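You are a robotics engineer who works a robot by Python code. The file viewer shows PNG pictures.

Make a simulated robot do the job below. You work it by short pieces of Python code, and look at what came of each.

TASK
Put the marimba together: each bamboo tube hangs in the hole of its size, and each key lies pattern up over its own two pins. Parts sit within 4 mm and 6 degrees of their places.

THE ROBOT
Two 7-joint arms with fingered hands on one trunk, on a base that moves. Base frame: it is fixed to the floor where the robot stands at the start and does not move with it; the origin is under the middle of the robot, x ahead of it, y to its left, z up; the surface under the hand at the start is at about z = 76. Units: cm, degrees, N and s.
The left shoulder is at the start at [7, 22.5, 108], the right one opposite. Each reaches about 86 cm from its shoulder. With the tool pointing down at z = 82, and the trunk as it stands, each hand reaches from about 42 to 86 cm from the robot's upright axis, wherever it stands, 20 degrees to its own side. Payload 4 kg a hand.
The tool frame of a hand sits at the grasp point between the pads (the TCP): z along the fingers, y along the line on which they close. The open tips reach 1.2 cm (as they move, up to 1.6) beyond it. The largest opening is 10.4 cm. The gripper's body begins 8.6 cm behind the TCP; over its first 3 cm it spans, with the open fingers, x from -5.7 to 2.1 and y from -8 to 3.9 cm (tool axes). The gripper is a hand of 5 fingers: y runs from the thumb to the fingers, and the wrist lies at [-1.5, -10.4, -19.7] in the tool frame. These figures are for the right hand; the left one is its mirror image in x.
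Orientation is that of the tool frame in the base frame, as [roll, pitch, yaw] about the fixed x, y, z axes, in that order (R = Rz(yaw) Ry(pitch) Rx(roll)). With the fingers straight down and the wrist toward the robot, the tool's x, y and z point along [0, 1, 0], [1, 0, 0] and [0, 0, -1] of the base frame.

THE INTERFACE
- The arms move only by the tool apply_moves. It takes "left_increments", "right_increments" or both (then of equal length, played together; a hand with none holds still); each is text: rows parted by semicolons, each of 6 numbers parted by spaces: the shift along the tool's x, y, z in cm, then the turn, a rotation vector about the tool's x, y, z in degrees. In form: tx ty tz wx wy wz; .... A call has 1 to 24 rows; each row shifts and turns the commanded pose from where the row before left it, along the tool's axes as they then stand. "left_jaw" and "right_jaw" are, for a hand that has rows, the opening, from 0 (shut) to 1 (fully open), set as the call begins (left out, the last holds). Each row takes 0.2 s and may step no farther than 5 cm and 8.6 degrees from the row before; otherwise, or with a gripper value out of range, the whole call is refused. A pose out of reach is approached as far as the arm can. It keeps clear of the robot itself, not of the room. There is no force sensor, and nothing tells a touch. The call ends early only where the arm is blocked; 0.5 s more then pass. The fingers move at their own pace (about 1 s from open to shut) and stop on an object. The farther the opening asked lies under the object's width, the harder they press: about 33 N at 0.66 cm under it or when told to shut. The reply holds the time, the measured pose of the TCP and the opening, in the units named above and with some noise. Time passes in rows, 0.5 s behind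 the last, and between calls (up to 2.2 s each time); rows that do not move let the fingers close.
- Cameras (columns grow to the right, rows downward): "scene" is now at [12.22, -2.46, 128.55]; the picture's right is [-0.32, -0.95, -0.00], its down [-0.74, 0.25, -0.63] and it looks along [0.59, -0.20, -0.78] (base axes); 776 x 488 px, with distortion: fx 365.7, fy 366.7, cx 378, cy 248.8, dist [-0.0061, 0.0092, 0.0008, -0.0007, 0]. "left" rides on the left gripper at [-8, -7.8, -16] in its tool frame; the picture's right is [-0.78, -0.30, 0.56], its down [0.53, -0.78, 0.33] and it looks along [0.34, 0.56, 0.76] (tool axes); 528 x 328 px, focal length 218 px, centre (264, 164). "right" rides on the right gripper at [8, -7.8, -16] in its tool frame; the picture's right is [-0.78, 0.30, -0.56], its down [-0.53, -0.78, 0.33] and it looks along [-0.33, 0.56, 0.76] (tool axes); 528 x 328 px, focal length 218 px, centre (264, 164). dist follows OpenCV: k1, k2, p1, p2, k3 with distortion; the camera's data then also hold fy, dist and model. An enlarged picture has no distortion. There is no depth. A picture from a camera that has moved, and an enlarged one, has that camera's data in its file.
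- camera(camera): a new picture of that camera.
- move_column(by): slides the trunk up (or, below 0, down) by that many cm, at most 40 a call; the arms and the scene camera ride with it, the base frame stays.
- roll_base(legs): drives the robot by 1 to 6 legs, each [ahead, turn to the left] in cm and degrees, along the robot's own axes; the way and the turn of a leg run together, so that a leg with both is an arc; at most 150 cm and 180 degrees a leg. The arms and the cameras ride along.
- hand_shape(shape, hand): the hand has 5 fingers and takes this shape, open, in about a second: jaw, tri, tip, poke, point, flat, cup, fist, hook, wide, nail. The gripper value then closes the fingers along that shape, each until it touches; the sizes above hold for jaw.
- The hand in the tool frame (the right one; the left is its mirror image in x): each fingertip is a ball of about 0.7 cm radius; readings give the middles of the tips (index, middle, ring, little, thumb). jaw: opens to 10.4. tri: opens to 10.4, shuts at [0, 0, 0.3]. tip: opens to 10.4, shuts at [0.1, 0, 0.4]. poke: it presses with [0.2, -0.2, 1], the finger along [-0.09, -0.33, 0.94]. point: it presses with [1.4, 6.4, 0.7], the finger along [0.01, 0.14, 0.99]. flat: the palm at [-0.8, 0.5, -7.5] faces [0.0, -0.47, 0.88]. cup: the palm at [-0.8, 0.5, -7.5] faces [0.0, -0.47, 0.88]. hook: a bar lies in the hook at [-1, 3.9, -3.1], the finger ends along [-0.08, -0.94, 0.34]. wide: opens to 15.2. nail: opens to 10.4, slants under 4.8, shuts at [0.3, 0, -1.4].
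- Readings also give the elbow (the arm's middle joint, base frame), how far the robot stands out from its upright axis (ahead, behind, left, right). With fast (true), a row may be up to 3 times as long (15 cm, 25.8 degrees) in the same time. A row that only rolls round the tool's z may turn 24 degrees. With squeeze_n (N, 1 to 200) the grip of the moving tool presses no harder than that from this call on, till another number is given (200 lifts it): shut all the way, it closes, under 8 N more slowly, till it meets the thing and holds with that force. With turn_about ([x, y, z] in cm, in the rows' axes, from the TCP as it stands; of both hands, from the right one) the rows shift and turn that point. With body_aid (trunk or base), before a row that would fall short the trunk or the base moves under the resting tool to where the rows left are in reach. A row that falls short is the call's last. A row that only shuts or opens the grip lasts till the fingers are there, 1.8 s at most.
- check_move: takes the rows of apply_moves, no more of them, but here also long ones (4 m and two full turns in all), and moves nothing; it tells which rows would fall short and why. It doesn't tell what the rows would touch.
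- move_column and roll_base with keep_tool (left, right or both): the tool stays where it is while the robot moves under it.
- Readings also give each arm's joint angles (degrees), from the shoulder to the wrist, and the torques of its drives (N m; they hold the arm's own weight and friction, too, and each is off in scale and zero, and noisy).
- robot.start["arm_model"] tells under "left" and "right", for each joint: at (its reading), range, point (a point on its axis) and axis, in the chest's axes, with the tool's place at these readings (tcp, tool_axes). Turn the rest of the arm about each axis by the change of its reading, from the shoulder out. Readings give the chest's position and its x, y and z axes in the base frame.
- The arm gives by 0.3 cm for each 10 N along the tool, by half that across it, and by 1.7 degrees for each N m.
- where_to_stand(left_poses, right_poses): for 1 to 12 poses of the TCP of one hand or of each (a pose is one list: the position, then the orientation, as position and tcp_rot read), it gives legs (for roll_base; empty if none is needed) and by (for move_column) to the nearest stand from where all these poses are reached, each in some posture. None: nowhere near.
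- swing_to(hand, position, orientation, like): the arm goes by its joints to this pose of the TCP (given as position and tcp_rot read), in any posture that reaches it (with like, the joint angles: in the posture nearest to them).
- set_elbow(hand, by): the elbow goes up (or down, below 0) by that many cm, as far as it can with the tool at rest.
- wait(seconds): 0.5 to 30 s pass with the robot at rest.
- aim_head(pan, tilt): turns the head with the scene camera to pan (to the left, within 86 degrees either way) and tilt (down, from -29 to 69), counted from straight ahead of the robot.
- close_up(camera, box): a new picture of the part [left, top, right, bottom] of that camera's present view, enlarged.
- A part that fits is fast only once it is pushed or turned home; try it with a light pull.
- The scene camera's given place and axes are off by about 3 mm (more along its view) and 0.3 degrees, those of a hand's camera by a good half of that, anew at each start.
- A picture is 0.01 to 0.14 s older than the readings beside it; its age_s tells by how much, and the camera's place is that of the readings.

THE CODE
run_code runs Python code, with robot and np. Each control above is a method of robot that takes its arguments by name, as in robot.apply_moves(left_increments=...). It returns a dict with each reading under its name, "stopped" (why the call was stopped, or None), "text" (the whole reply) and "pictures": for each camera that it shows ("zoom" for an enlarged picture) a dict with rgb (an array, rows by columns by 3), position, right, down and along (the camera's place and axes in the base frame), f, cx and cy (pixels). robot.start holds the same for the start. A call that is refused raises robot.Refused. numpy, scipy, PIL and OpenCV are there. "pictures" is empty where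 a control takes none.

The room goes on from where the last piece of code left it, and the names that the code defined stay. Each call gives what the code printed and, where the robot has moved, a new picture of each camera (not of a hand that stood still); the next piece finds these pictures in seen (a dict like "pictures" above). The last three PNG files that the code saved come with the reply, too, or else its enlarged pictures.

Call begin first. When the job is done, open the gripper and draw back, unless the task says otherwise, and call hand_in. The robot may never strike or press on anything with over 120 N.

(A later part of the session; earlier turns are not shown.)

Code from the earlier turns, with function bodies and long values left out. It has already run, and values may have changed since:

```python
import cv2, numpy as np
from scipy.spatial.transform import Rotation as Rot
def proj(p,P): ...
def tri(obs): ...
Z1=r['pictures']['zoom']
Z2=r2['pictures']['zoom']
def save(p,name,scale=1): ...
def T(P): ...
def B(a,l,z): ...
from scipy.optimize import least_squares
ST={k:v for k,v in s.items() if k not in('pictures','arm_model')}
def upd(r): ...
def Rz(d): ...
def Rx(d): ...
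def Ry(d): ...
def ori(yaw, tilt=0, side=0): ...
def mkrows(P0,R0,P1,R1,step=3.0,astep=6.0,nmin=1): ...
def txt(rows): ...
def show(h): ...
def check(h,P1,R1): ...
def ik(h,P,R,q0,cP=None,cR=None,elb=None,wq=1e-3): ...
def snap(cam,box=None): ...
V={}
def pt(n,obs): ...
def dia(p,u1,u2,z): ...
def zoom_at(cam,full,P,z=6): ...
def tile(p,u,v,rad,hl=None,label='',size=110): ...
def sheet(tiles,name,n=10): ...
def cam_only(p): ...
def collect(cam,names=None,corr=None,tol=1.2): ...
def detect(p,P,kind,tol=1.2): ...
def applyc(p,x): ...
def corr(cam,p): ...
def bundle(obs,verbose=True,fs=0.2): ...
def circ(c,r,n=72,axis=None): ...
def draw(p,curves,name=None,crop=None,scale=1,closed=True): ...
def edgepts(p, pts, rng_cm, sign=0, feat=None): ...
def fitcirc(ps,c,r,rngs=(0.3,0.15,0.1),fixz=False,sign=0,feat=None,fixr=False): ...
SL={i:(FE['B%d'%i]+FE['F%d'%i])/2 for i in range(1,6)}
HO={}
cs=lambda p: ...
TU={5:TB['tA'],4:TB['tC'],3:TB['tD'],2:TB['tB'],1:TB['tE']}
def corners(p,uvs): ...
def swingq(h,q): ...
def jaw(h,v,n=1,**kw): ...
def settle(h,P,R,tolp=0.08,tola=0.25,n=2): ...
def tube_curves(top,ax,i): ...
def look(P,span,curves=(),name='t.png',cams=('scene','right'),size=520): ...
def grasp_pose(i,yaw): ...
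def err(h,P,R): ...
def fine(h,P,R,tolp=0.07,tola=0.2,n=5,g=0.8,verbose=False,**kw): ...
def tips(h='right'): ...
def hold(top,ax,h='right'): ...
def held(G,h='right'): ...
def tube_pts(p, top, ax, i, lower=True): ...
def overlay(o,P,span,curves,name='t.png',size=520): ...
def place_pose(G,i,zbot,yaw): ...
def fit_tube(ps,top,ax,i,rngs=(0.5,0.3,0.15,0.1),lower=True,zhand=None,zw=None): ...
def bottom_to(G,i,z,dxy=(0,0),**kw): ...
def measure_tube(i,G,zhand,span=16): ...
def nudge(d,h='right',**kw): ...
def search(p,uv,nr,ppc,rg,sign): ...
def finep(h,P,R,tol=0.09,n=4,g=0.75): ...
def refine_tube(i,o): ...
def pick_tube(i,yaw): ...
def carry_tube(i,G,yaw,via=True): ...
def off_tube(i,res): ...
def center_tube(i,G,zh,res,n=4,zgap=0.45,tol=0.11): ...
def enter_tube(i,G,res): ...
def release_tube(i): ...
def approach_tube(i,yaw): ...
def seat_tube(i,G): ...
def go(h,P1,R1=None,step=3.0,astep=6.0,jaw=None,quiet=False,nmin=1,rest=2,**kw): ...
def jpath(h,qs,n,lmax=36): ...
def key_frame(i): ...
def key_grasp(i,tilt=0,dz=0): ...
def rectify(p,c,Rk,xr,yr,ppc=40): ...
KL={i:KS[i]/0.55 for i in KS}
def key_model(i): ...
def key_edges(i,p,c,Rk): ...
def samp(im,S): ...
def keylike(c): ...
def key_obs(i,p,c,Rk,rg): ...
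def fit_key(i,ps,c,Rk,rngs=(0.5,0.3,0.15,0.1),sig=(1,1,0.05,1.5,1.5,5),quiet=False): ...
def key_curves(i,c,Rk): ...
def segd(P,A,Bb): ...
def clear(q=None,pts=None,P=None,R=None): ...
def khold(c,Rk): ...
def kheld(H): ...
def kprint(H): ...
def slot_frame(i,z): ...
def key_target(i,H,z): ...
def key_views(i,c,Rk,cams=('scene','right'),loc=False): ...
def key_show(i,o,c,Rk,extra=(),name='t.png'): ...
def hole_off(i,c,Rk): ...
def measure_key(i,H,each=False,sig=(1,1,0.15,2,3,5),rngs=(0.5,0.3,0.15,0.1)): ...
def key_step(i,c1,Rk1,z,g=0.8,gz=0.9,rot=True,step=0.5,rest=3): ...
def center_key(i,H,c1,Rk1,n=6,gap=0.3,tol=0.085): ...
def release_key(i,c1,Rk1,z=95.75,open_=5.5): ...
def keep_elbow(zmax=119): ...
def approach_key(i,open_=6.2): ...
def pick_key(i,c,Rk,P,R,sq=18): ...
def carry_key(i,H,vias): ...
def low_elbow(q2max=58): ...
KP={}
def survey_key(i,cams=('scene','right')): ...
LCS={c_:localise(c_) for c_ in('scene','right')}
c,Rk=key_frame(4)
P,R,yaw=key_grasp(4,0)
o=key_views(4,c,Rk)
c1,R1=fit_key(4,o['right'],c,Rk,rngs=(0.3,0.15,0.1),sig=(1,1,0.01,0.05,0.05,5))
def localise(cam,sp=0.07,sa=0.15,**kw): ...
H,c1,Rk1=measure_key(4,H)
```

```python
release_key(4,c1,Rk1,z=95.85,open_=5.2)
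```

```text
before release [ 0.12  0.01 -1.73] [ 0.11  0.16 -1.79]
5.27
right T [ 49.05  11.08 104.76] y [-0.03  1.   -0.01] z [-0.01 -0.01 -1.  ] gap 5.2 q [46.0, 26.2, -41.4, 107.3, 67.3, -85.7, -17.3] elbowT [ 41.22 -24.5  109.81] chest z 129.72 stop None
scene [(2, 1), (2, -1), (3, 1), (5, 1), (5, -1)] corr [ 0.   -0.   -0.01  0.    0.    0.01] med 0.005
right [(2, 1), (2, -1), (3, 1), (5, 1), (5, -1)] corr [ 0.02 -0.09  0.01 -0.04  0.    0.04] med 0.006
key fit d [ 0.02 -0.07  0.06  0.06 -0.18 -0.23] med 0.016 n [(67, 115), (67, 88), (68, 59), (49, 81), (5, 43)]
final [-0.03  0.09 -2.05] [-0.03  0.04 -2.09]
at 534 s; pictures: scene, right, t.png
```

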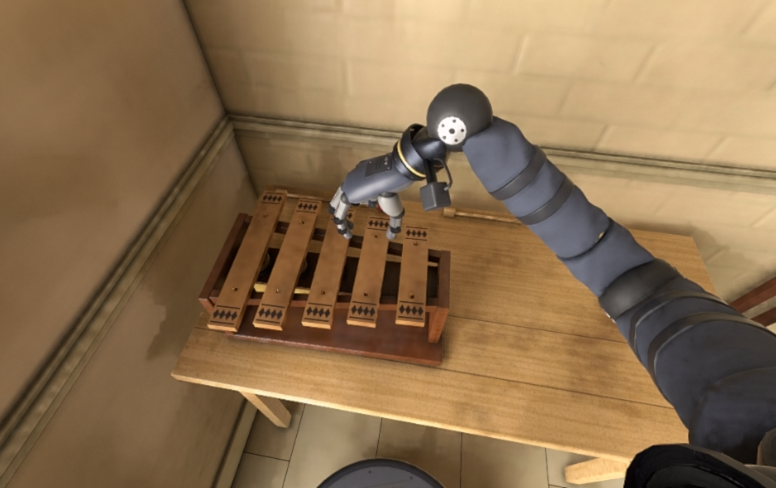

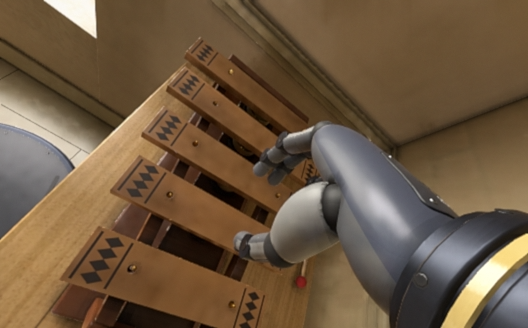

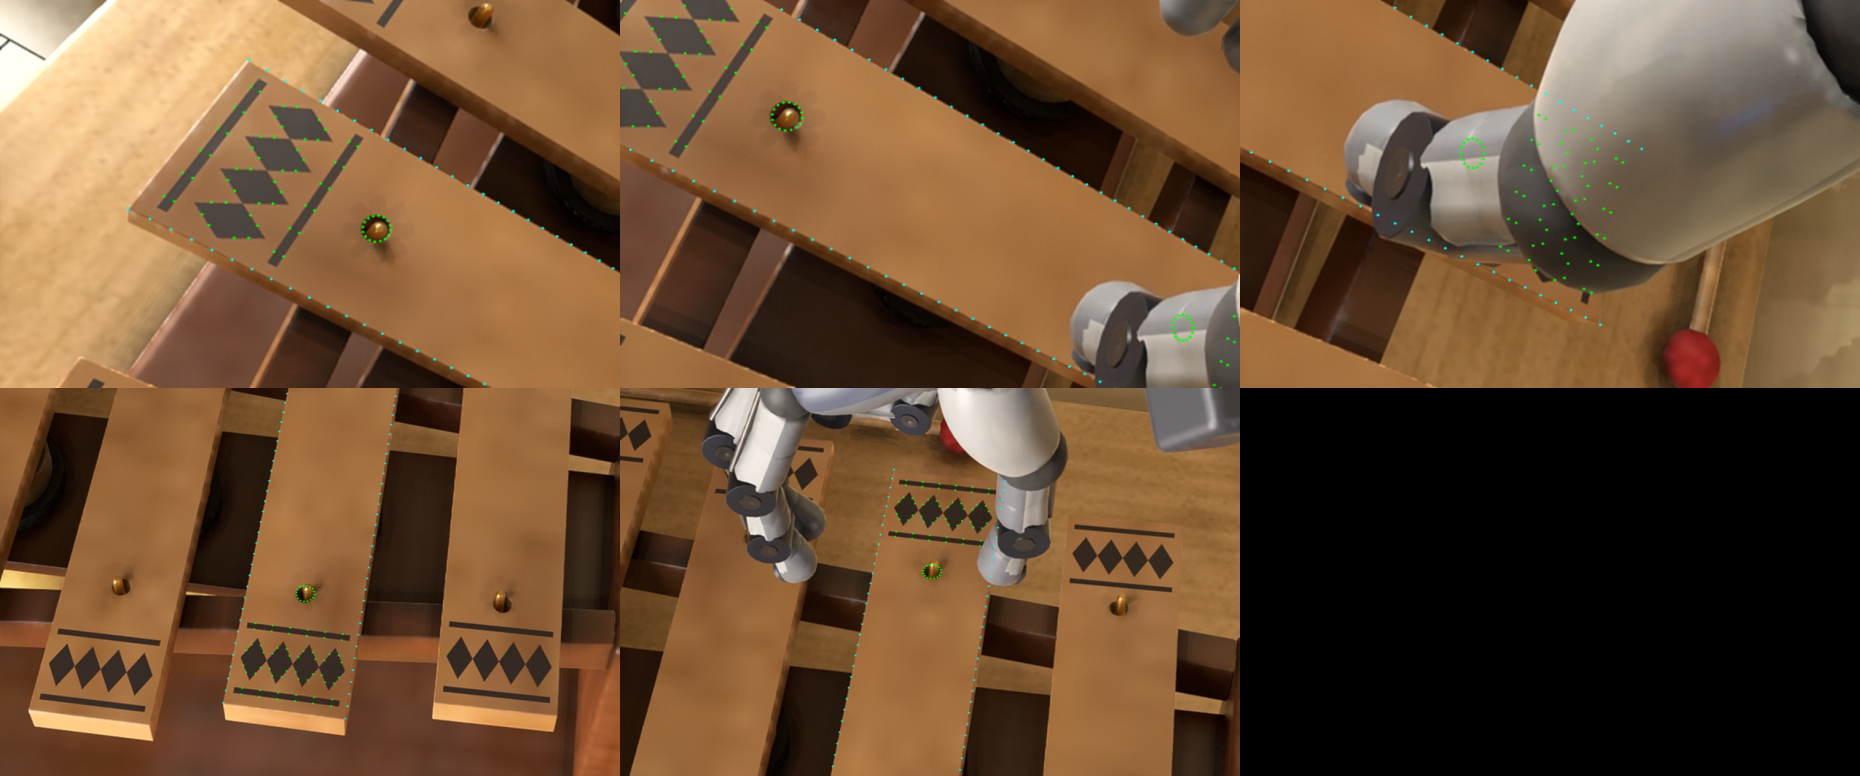

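```python
go('right',B(52,5,112),ori(80),jaw=1.0)
F=snap('right'); pr=applyc(corr('right',zoom_at('right',F,SL[3],z=1.7)),localise('right'))
rings=[circ(HO[i][0]+[0,0,0.3],TU[i]['ro']+0.55,50) for i in range(1,6)]
draw(pr,rings,'f_hand.png',scale=2.2)
go('right',B(54,-22,108),ori(30)); upd(robot.wait(seconds=3))
LCS={'scene':localise('scene')}
for i in range(1,6):
    c,Rk=slot_frame(i,95.6); o=key_views(i,c,Rk,cams=('scene',))
    c1,R1=fit_key(i,[applyc(p,LCS['scene']) for p in o['scene']],c,Rk,rngs=(0.3,0.2,0.1),sig=(1,1,0.02,0.5,0.2,5),quiet=True)
    print(i,'centre off (cm)',T(c1-c),'turn (deg)',np.degrees(Rot.from_matrix(Rk.T@R1).as_rotvec()))
F=snap('scene'); p=zoom_at('scene',F,SL[3]-[0,0,2],z=2.7); save(p,'f_frame.png',1.7)
p=corr('scene',zoom_at('scene',F,B(79,2,77),z=2.2))
m1,_=tri([(cs(V['s2a']),740,121),(cs(Z1),520,120)]); m2,_=tri([(cs(V['s2c']),570,131),(cs(Z2),298,49)]); print(T(m1),T(m2))
draw(p,[circ(m1,1.3,24),circ(m2,1.3,24)],'f_mallets.png',scale=1.3);
```

```text
right T [ 52.16   4.98 112.27] y [0.17 0.99 0.01] z [-0.    0.01 -1.  ] gap 9.74 q [50.7, 33.7, -32.8, 112.1, 72.0, -91.8, -7.1] elbowT [ 41.84 -28.44 113.31] chest z 129.72 stop None
right [(2, 1), (2, -1), (3, 1), (3, -1), (5, 1), (5, -1)] corr [-0.06 -0.04 -0.03 -0.05  0.02  0.1 ] med 0.006
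right T [ 53.79 -22.1  108.01] y [ 0.87  0.49 -0.  ] z [-0. -0. -1.] gap 9.74 q [-7.9, 63.3, 21.1, 127.6, 65.4, -79.3, 14.1] elbowT [ 24.09 -47.29 115.15] chest z 129.45 stop None
scene [(2, 1), (2, -1), (3, 1), (3, -1), (5, 1), (5, -1)] corr [ 0.   -0.   -0.01  0.    0.    0.02] med 0.006
1 centre off (cm) [ 0.04 -0.03 -0.  ] turn (deg) [-0.15 -0.08  0.69]
2 centre off (cm) [-0.01 -0.08  0.  ] turn (deg) [-0.25 -0.03 -0.53]
3 centre off (cm) [ 0.03 -0.09  0.  ] turn (deg) [ 0.02 -0.1   0.29]
4 centre off (cm) [-0.03  0.07  0.  ] turn (deg) [ 0.22 -0.14 -0.24]
5 centre off (cm) [-0.13 -0.07  0.  ] turn (deg) [ 0.06 -0.03  1.07]
[79.64 13.66 77.24] [ 80.09 -31.95  77.63]
at 549 s; pictures: scene, right, f_hand.png, f_frame.png, f_mallets.png
```

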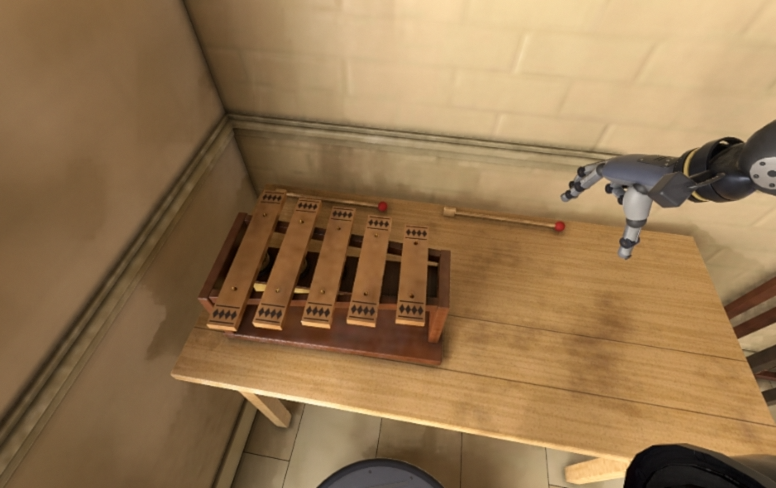

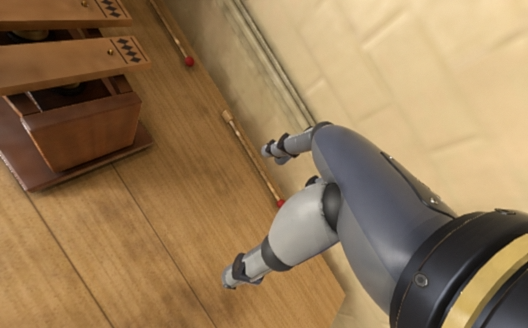

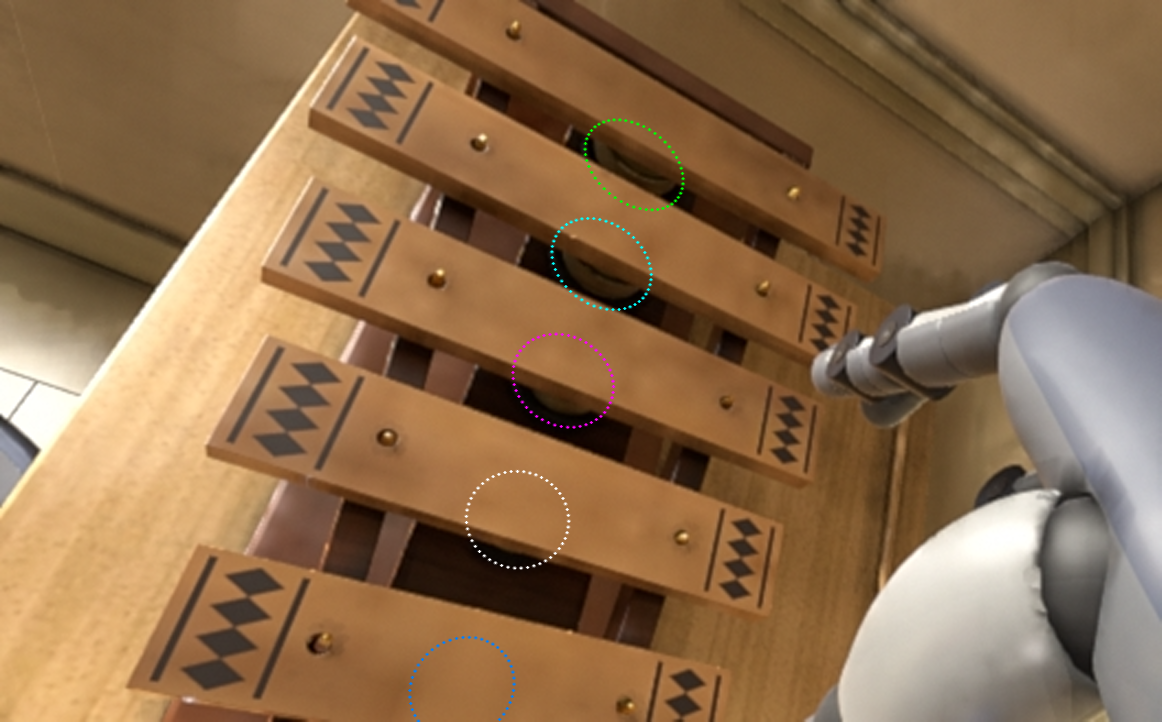

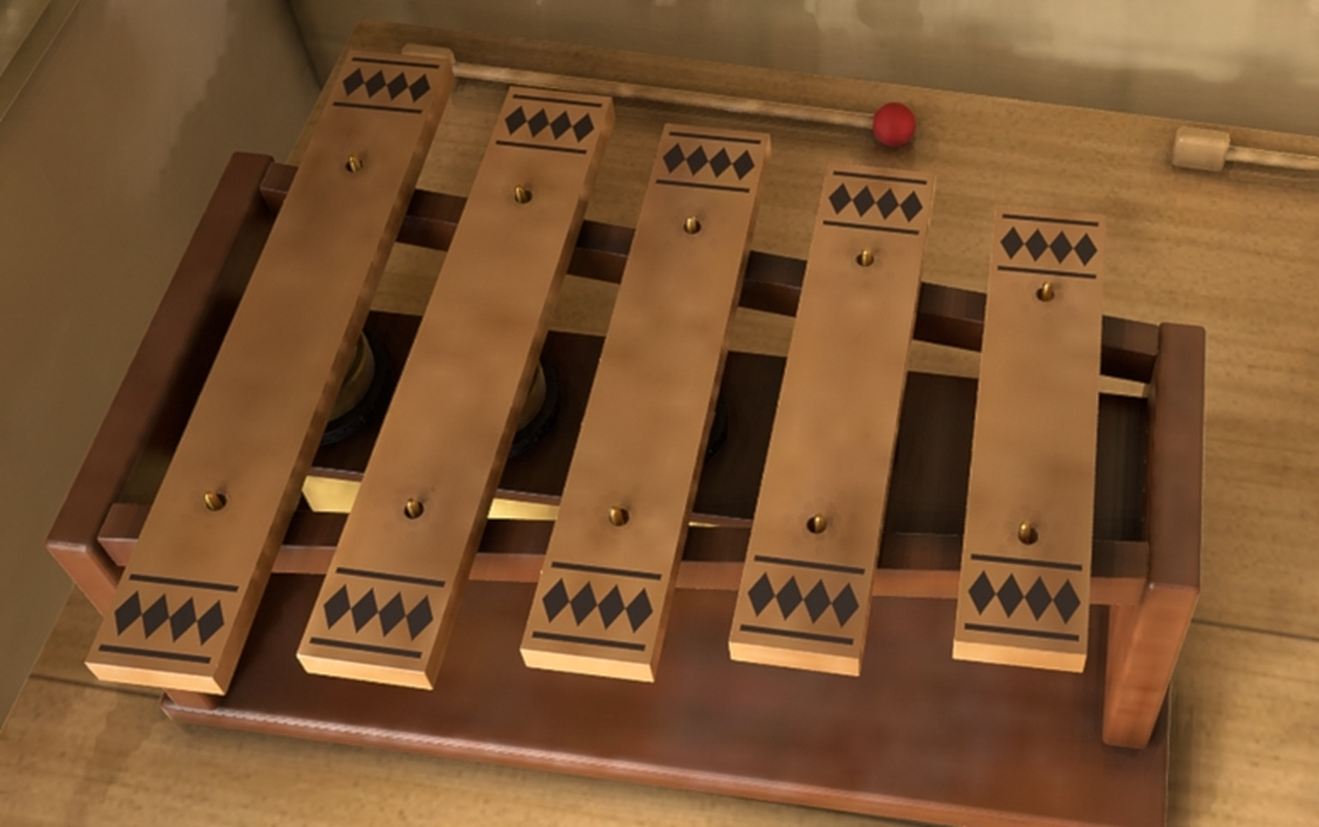

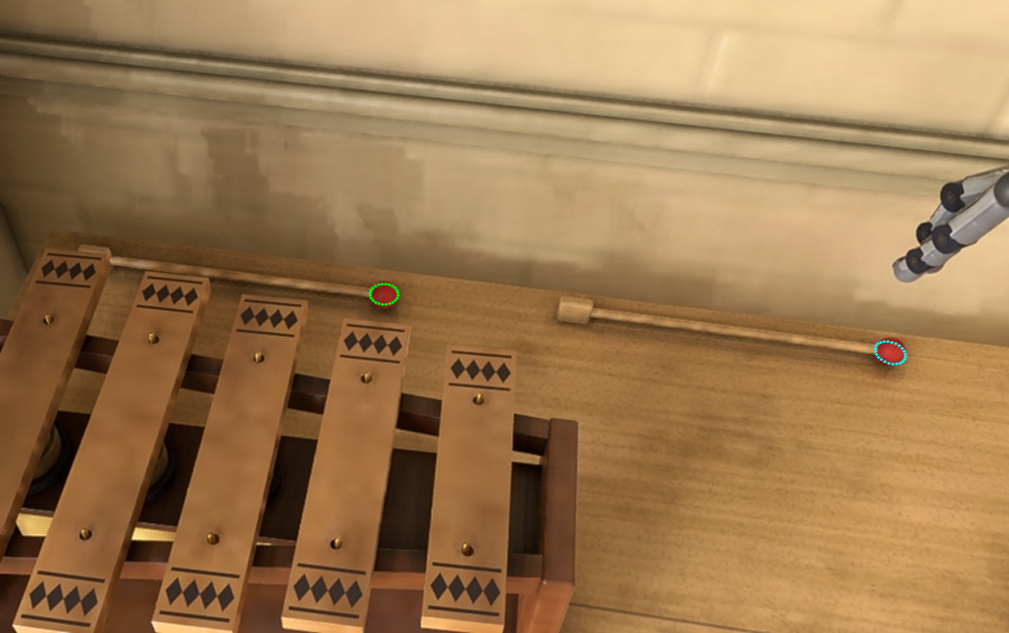

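Request:
hand_in()

```text
Handed in.
```

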